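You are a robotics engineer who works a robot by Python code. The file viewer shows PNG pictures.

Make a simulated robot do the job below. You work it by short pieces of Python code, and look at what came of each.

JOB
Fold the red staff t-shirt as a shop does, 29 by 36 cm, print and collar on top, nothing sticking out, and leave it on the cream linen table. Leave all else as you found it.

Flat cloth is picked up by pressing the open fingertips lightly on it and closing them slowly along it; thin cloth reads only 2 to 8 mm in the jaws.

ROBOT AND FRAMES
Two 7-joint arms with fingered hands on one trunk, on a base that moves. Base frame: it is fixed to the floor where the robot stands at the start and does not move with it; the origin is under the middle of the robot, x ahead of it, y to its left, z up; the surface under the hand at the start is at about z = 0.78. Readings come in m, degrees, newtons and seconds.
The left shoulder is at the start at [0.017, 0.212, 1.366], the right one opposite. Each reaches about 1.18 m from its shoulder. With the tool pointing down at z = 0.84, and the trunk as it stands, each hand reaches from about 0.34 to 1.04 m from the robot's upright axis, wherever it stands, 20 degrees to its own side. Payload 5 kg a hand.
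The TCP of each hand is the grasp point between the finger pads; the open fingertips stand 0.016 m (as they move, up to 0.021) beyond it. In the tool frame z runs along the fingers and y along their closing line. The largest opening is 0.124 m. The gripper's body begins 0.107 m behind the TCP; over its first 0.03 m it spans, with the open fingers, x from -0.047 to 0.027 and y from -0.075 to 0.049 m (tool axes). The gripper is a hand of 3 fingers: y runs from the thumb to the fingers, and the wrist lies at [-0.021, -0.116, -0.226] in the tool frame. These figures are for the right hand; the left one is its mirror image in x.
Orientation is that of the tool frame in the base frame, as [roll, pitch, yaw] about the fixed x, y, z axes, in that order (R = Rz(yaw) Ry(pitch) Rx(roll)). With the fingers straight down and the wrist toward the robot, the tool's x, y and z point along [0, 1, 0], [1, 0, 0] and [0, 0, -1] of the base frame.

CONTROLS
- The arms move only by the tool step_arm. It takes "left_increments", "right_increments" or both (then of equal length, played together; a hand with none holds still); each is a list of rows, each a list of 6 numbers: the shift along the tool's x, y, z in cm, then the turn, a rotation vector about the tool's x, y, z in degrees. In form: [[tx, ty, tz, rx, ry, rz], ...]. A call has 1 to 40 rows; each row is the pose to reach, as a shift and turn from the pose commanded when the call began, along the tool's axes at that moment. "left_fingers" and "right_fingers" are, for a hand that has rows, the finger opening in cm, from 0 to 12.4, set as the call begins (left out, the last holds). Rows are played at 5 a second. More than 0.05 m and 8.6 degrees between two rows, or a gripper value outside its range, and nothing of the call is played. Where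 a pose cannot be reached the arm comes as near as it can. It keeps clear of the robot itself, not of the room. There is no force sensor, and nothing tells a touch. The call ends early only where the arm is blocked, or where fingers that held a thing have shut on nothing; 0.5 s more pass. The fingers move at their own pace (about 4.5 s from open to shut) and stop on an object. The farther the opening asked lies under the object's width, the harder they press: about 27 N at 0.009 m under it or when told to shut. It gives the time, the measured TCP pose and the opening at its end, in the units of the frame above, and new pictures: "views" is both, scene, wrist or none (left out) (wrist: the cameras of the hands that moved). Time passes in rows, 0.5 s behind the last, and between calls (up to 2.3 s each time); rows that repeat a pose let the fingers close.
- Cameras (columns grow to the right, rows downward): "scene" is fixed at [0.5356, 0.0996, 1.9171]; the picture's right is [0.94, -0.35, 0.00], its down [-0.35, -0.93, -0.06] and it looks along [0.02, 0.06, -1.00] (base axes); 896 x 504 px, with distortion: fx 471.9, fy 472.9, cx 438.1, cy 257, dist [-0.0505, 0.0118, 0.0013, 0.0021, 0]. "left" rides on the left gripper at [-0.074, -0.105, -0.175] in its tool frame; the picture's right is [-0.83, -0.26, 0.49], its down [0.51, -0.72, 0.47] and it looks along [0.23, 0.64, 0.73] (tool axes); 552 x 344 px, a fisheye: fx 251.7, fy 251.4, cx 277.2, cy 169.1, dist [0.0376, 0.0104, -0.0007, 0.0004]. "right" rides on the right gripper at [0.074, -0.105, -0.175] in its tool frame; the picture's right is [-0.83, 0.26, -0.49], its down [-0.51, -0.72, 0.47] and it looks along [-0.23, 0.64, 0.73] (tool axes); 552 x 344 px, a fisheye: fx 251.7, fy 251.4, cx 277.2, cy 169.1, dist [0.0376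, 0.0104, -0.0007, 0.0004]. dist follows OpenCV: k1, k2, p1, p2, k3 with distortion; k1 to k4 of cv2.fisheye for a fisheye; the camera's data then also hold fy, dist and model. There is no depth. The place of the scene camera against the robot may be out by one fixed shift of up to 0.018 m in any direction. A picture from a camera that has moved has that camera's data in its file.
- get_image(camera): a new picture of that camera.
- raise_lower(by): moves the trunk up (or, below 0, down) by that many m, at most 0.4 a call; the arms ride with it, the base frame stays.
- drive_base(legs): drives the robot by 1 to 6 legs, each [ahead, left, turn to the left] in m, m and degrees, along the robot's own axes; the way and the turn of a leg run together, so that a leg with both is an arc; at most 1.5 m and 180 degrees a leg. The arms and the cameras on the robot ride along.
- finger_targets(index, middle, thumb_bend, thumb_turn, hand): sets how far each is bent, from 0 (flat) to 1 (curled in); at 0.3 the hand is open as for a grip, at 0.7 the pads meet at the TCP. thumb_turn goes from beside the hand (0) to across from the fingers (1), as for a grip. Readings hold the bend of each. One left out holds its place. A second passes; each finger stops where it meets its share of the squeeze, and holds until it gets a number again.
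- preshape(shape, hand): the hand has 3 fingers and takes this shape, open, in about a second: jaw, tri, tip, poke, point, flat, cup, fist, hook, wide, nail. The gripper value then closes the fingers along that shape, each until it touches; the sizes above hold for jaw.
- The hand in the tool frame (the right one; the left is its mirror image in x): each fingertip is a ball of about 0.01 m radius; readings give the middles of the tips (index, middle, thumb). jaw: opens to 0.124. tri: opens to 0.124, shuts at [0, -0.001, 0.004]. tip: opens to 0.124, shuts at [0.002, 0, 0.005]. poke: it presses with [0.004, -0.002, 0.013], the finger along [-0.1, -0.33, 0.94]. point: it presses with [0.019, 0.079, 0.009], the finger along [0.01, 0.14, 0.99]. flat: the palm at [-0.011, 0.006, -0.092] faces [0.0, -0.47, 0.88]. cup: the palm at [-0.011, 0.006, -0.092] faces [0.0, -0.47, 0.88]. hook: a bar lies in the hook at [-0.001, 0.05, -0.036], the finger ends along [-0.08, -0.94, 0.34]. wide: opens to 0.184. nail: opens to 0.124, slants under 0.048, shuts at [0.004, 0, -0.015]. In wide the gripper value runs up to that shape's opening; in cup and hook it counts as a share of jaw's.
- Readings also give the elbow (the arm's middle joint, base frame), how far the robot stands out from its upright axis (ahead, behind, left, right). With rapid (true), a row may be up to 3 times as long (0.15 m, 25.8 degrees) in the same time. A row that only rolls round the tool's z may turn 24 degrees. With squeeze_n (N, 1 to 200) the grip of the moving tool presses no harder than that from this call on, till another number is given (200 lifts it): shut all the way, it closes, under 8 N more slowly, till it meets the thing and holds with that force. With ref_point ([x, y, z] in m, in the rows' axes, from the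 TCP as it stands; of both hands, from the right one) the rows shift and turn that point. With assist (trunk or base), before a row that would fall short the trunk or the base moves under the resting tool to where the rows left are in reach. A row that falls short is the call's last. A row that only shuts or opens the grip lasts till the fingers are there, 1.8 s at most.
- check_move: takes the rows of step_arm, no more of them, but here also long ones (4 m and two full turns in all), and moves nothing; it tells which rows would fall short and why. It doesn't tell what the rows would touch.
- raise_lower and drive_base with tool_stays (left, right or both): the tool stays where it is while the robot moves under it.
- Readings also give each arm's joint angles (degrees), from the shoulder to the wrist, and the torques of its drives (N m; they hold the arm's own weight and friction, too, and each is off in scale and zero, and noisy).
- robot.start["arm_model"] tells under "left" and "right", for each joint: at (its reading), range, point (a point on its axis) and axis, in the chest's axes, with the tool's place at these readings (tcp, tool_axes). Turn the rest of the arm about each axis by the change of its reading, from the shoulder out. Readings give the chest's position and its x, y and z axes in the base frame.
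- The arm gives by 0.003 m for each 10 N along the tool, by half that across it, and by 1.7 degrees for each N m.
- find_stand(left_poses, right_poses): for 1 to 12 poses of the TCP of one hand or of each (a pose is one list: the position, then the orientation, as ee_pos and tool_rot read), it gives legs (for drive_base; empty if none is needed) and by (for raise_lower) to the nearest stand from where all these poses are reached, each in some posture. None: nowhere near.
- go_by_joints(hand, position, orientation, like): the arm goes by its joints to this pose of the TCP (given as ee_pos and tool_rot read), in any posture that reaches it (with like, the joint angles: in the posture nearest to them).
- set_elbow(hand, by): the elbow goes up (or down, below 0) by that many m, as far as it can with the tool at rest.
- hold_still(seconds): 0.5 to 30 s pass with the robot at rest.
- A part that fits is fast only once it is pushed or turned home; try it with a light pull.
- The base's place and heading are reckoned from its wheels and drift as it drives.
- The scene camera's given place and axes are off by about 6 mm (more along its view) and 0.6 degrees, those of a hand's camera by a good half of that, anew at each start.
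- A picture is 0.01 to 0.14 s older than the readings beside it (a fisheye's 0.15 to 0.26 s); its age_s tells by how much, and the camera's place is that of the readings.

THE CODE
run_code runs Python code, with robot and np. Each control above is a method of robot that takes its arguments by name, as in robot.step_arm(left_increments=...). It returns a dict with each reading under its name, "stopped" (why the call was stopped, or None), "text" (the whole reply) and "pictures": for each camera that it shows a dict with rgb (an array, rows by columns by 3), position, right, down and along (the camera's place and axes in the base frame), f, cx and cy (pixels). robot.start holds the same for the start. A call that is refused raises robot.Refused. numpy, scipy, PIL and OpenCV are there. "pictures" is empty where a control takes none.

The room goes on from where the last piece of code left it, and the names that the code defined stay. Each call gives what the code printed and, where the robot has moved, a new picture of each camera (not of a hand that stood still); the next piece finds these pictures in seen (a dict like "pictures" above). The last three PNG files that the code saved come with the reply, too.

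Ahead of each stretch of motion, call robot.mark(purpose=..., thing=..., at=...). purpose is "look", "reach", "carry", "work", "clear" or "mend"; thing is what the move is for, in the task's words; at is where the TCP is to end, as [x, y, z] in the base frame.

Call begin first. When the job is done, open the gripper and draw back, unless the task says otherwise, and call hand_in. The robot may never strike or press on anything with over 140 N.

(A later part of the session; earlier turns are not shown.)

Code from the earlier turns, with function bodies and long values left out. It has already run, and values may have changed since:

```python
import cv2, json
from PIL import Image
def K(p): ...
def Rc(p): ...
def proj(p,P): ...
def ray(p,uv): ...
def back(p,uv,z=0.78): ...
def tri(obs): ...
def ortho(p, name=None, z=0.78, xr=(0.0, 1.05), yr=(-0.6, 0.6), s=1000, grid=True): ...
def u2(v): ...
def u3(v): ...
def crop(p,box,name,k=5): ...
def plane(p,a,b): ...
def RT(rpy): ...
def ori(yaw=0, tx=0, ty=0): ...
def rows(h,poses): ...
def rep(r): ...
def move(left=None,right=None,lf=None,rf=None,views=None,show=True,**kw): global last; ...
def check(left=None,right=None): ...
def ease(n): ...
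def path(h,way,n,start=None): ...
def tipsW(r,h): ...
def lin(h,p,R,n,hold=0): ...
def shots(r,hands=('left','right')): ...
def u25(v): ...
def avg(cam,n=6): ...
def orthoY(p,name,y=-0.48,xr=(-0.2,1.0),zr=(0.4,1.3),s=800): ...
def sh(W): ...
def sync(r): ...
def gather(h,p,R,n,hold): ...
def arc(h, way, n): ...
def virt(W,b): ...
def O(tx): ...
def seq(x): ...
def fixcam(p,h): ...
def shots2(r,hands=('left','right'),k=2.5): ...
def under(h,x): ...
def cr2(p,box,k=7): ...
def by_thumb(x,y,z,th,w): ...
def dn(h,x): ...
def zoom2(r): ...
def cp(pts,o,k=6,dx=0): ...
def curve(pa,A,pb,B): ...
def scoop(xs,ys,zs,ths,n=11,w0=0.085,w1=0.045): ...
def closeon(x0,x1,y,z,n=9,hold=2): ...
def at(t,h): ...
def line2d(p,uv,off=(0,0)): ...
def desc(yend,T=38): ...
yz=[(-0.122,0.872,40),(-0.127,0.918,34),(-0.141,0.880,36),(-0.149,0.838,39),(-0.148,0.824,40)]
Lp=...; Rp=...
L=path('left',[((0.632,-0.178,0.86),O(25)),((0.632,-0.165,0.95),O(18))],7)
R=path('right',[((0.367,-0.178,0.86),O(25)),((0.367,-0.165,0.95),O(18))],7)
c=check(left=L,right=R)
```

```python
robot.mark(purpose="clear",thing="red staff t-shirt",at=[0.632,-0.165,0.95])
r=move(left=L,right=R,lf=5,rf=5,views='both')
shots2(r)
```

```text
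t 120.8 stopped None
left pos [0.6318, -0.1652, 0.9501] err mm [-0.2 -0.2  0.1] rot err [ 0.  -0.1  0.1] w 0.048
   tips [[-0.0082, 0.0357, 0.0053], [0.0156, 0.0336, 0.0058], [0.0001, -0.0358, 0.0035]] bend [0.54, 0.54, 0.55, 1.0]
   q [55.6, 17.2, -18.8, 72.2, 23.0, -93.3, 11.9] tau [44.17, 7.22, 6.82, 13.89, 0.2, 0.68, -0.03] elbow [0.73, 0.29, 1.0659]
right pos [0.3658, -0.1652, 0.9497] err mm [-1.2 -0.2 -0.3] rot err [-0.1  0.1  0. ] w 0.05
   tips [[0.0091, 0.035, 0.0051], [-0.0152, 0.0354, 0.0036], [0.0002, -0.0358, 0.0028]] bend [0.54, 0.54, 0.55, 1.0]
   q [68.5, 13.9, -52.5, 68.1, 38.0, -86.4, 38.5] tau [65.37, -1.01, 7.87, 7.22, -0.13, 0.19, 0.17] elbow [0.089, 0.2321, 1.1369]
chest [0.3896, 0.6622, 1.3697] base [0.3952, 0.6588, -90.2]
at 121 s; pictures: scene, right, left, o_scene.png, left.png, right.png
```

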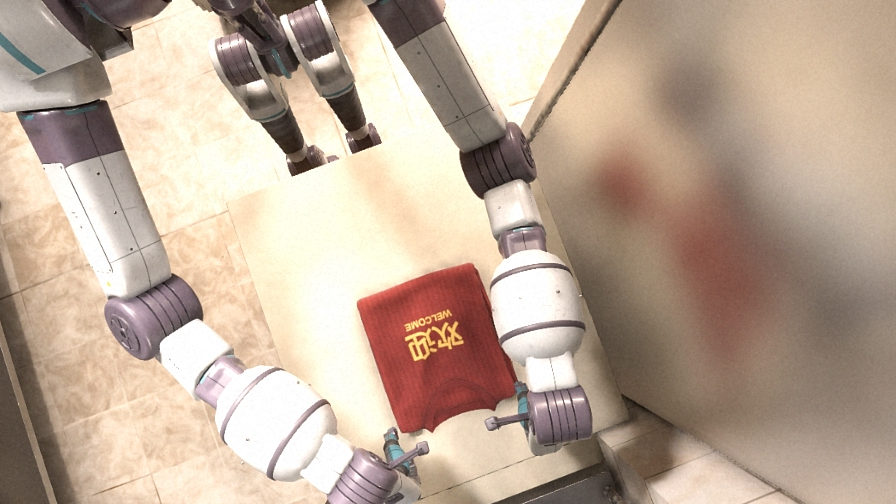

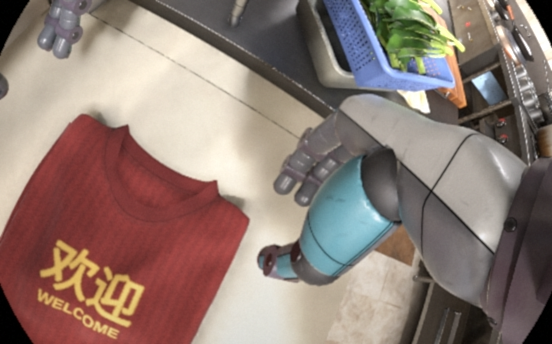

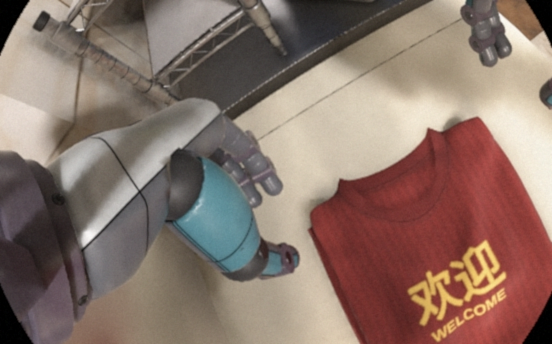

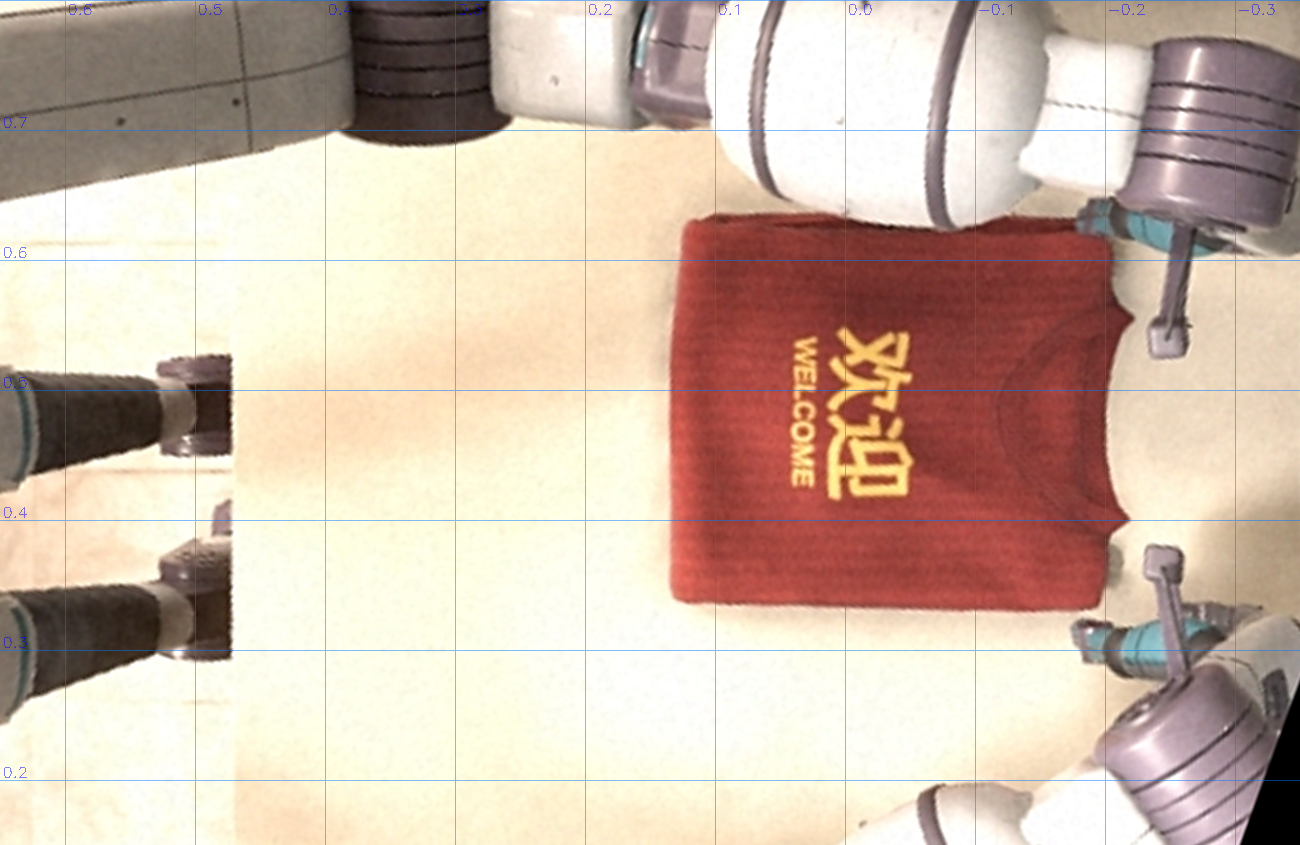

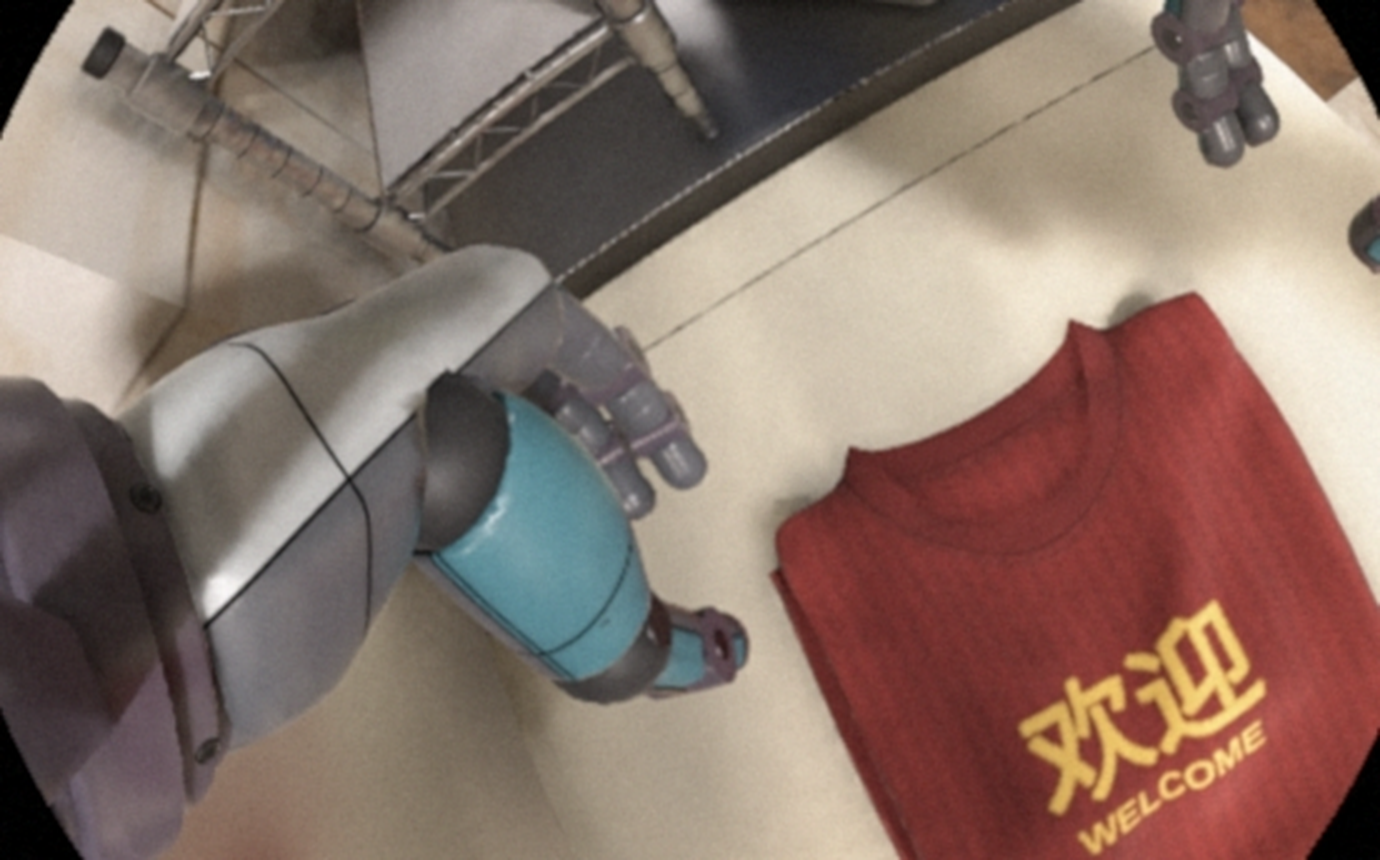

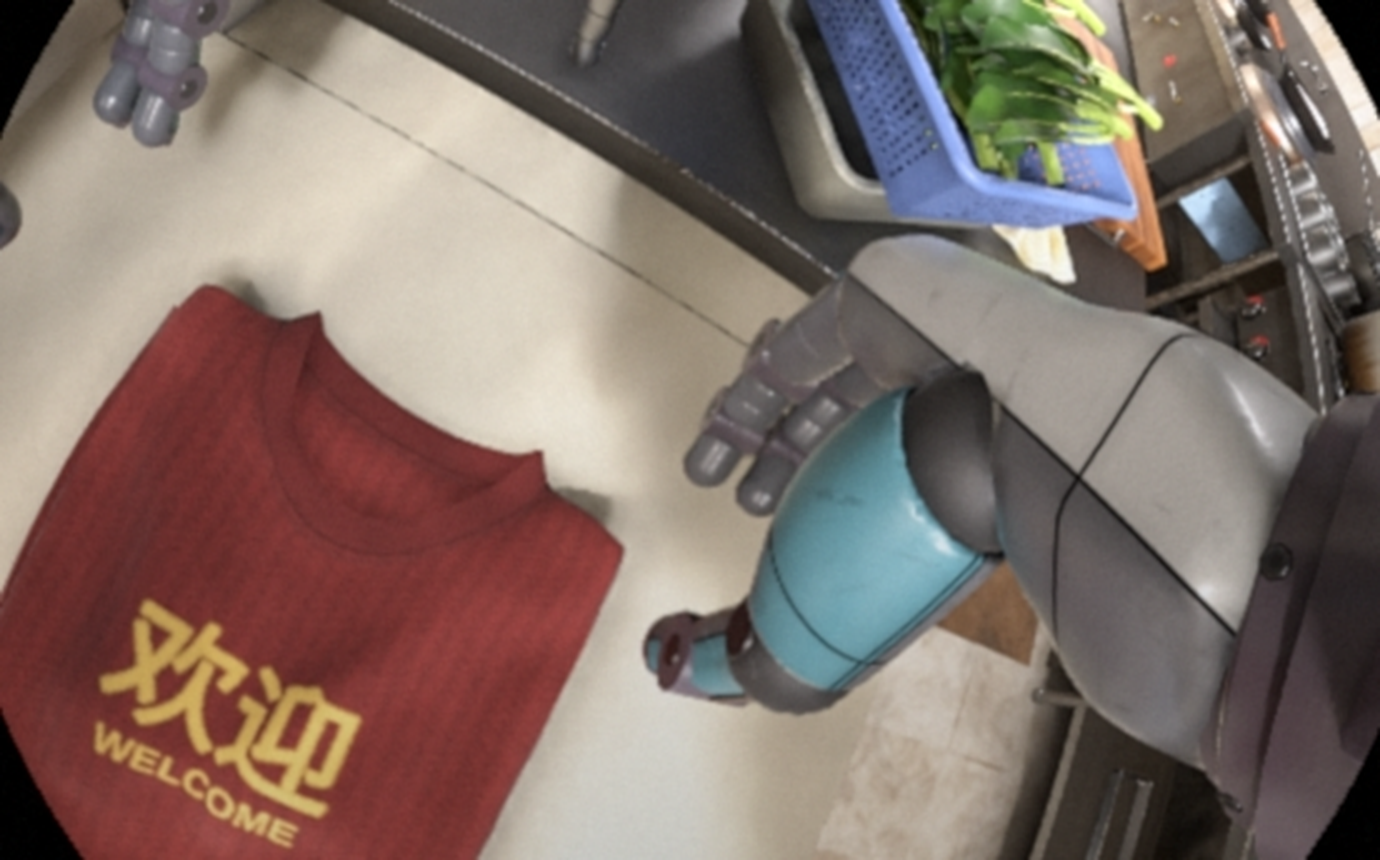

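```python
robot.mark(purpose="clear",thing="red staff t-shirt",at=[0.632,0.185,0.95])
r=robot.drive_base(legs=[[-0.35,0,0]])
sync(r); last=r; rep(r)
p=avg('scene')
o=ortho(p,'o_scene.png',z=0.79,xr=(0.25,0.72),yr=(-0.3,0.22),s=2000)
o=ortho(p,None,z=0.79,xr=(0.25,0.72),yr=(-0.3,0.22),s=2000,grid=False).astype(float)
m=((o[...,0]-o[...,1])>45)&(o[...,1]<150)
from scipy import ndimage as ni
lab,n=ni.label(m); k=np.argmax(ni.sum(m,lab,range(1,n+1)))+1
m=ni.binary_fill_holes(lab==k)
ii,jj=np.nonzero(m)
pts=np.c_[0.72-ii/2000,0.22-jj/2000].astype(np.float32)
rect=cv2.minAreaRect(pts*100); print('rect',rect,'area',m.sum()/400,'fill',m.sum()/400/(rect[1][0]*rect[1][1]))
for y in np.arange(0.12,-0.21,-0.04):
    c=int((0.22-y)*2000); i=np.nonzero(m[:,c])[0]; print('y %.2f x %.3f..%.3f w %.1f'%(y,0.72-i.max()/2000,0.72-i.min()/2000,(i.max()-i.min())/20))
for x in np.arange(0.35,0.63,0.025):
    c=int((0.72-x)*2000); i=np.nonzero(m[c])[0]; print('x %.3f y %.3f..%.3f l %.1f'%(x,0.22-i.max()/2000,0.22-i.min()/2000,(i.max()-i.min())/20))
```

```text
t 123.7 stopped None
left pos [0.6338, 0.1931, 0.9497] err mm [0. 0. 0.] rot err [0. 0. 0.] w 0.048
   tips [[-0.0082, 0.0357, 0.0053], [0.0156, 0.0336, 0.0058], [0.0001, -0.0358, 0.0035]] bend [0.54, 0.54, 0.55, 1.0]
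   q [55.6, 17.2, -18.8, 72.1, 23.0, -93.3, 11.9] tau [44.53, 7.15, 7.02, 14.78, 0.11, 0.65, -0.01] elbow [0.731, 0.649, 1.066]
right pos [0.3679, 0.1923, 0.9491] err mm [0. 0. 0.] rot err [0. 0. 0.] w 0.05
   tips [[0.0091, 0.035, 0.0051], [-0.0152, 0.0354, 0.0036], [0.0002, -0.0358, 0.0028]] bend [0.54, 0.54, 0.55, 1.0]
   q [68.5, 13.9, -52.5, 67.9, 38.0, -86.3, 38.4] tau [65.57, 0.25, 7.54, 7.89, -0.28, 0.22, 0.2] elbow [0.0899, 0.589, 1.1369]
chest [0.3893, 1.0196, 1.3697] base [0.3917, 1.0176, -90.0]
rect ((48.4453125, -4.19244384765625), (35.47148513793945, 30.592063903808594), 88.62673950195312) area 1010.96 fill 0.9316350572202207
y 0.12 x 0.342..0.610 w 26.9
y 0.08 x 0.335..0.636 w 30.1
y 0.04 x 0.334..0.636 w 30.1
y -0.00 x 0.333..0.636 w 30.3
y -0.04 x 0.332..0.636 w 30.4
y -0.08 x 0.331..0.635 w 30.4
y -0.12 x 0.330..0.634 w 30.4
y -0.16 x 0.330..0.632 w 30.2
y -0.20 x 0.354..0.616 w 26.2
x 0.350 y -0.198..0.136 l 33.5
x 0.375 y -0.200..0.136 l 33.6
x 0.400 y -0.217..0.135 l 35.2
x 0.425 y -0.205..0.136 l 34.1
x 0.450 y -0.200..0.135 l 33.5
x 0.475 y -0.200..0.135 l 33.5
x 0.500 y -0.202..0.135 l 33.7
x 0.525 y -0.206..0.135 l 34.1
x 0.550 y -0.218..0.133 l 35.1
x 0.575 y -0.204..0.131 l 33.5
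x 0.600 y -0.205..0.127 l 33.2
x 0.625 y -0.180..0.092 l 27.2
at 124 s; pictures: scene, right, left, o_scene.png
```

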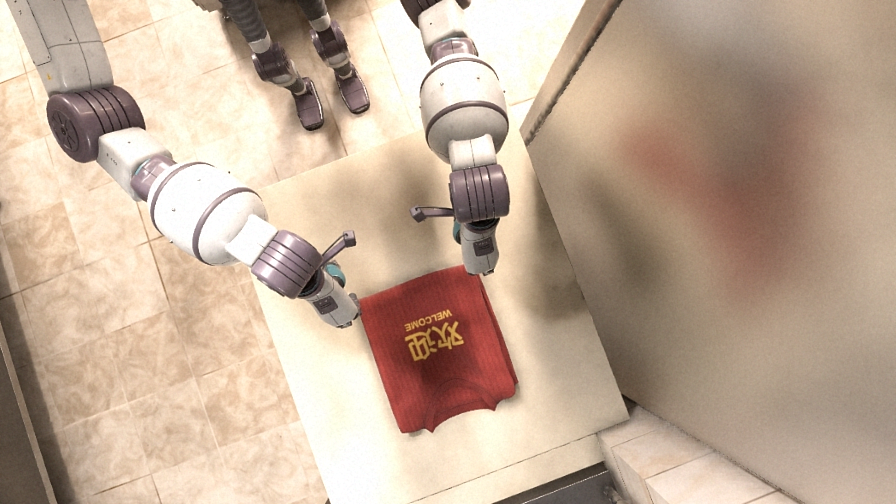

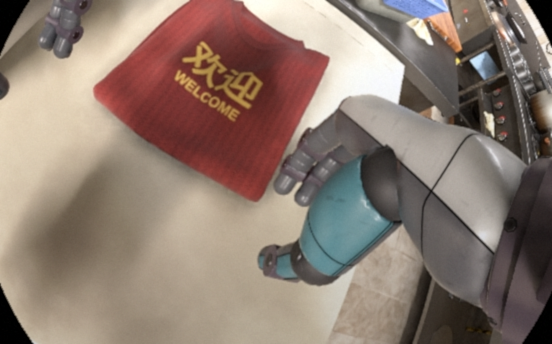

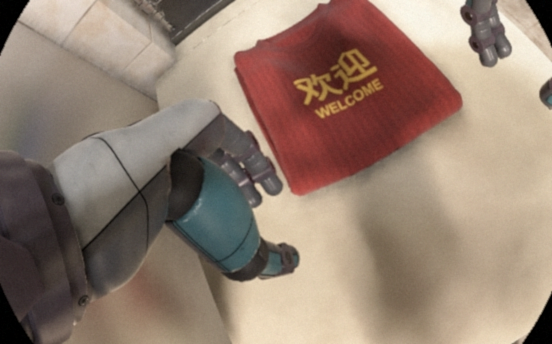

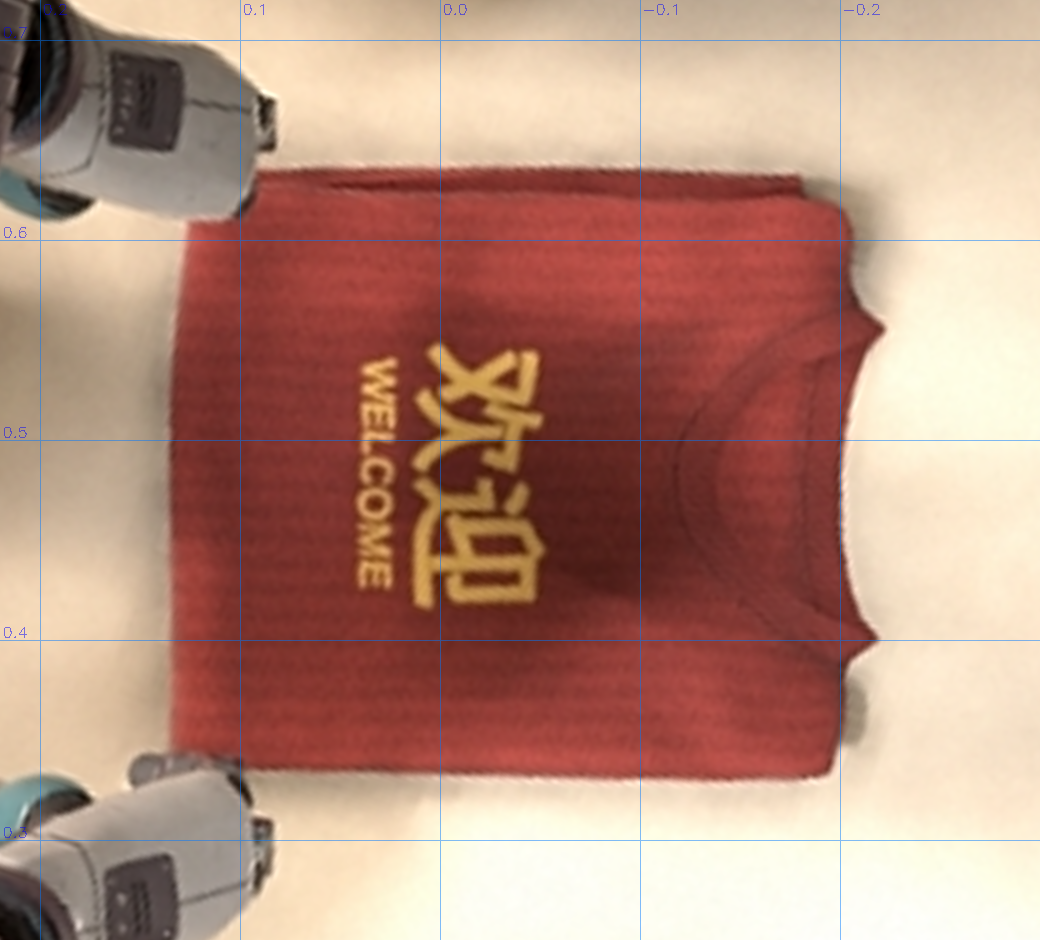

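```python
pl=avg('left'); pr=avg('right')
Image.fromarray(pl['rgb'][0:220,210:490]).resize((1400,1100),Image.LANCZOS).save('left.png')
Image.fromarray(pr['rgb'][0:220,70:350]).resize((1400,1100),Image.LANCZOS).save('right.png')
# height of the print by plane sweep between the two hand cameras
def yel(o):
    o=o.astype(float); return o[...,1]/(o[...,0]+5)
best=[]
for z in np.arange(0.775,0.85,0.003):
    a=yel(ortho(pl,None,z=z,xr=(0.41,0.59),yr=(-0.06,0.08),s=1000,grid=False))
    b=yel(ortho(pr,None,z=z,xr=(0.41,0.59),yr=(-0.06,0.08),s=1000,grid=False))
    res=cv2.matchTemplate(a.astype(np.float32),b[:,8:-8].astype(np.float32),cv2.TM_CCOEFF_NORMED)
    best.append((round(z,3),round(float(res.max()),3),int(res.argmax())-8))
print(best)
```

```text
[(np.float64(0.775), 0.463, -5), (np.float64(0.778), 0.465, -5), (np.float64(0.781), 0.464, -5), (np.float64(0.784), 0.464, -5), (np.float64(0.787), 0.468, -5), (np.float64(0.79), 0.481, -5), (np.float64(0.793), 0.501, -5), (np.float64(0.796), 0.53, -5), (np.float64(0.799), 0.568, -5), (np.float64(0.802), 0.616, -5), (np.float64(0.805), 0.672, -5), (np.float64(0.808), 0.733, -5), (np.float64(0.811), 0.792, -6), (np.float64(0.814), 0.842, -6), (np.float64(0.817), 0.875, -6), (np.float64(0.82), 0.887, -5), (np.float64(0.823), 0.877, -5), (np.float64(0.826), 0.851, -5), (np.float64(0.829), 0.813, -5), (np.float64(0.832), 0.77, -5), (np.float64(0.835), 0.725, -6), (np.float64(0.838), 0.678, -6), (np.float64(0.841), 0.638, -6), (np.float64(0.844), 0.604, -6), (np.float64(0.847), 0.575, -6)]
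at 124 s; pictures: left.png, right.png
```

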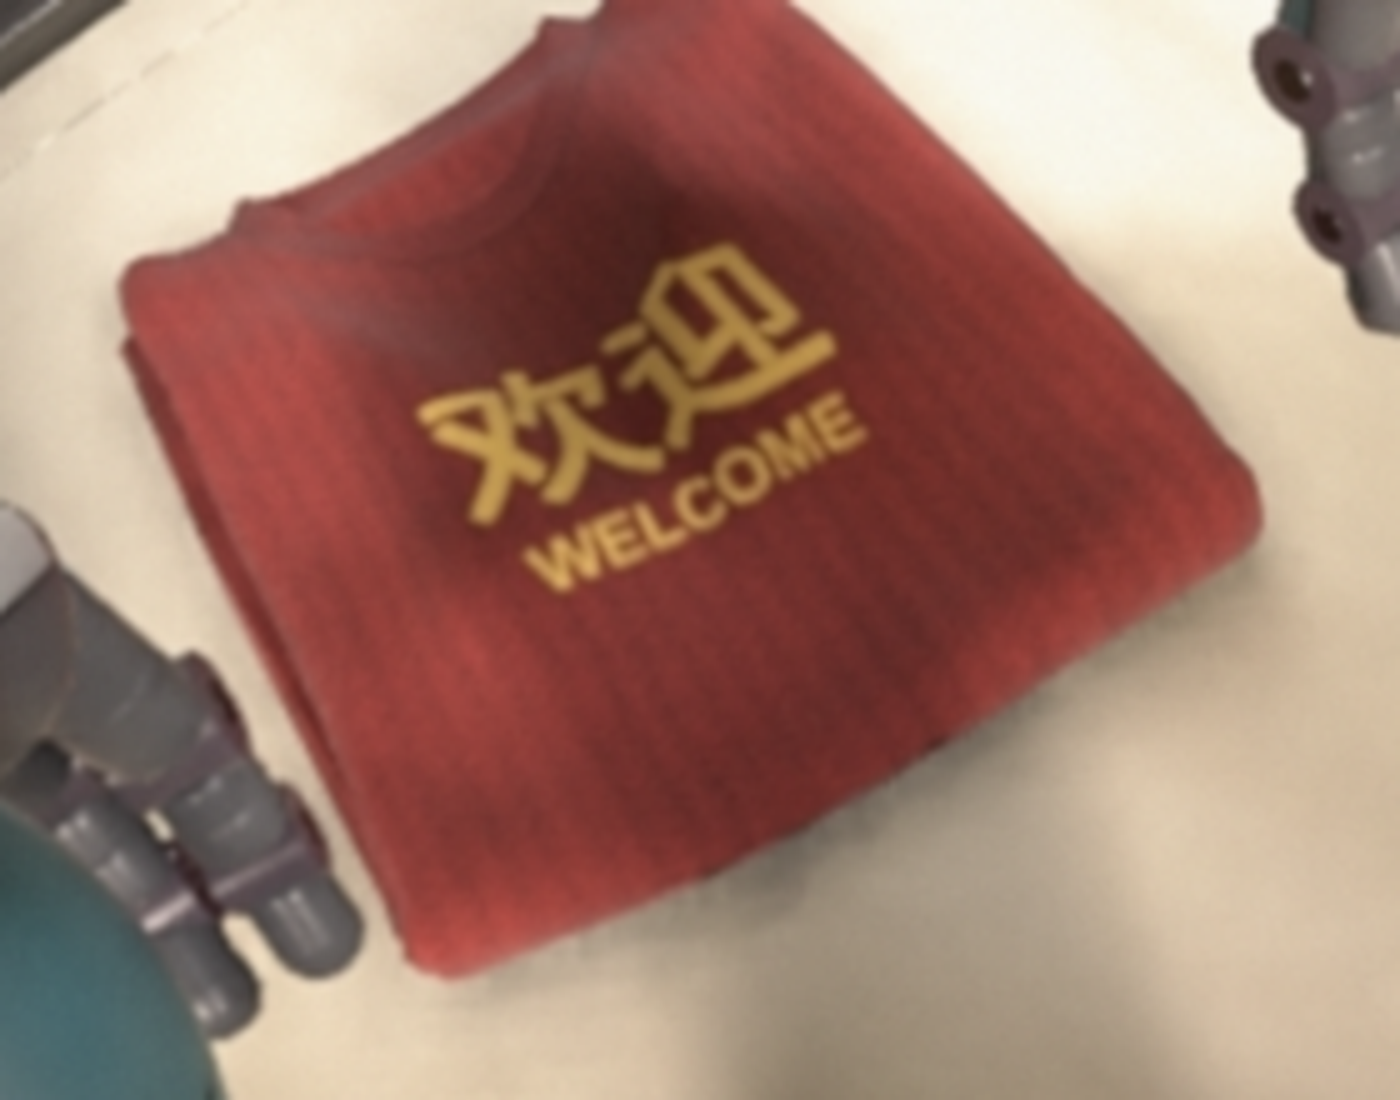

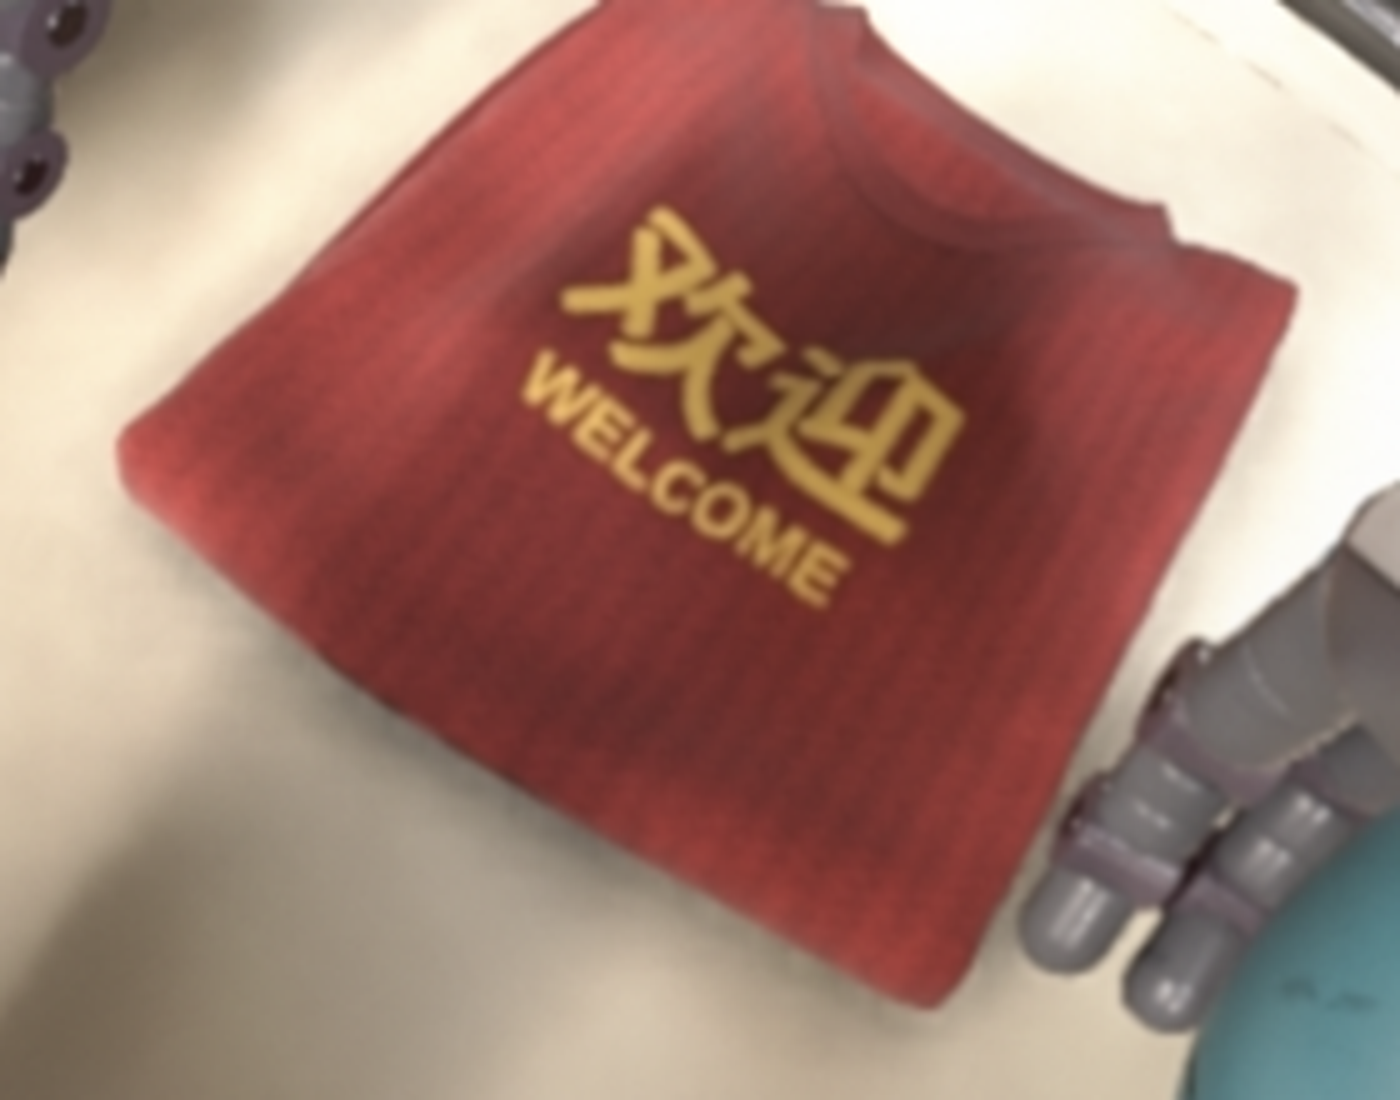

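Request:
hand_in()

```text
Handed in.
```

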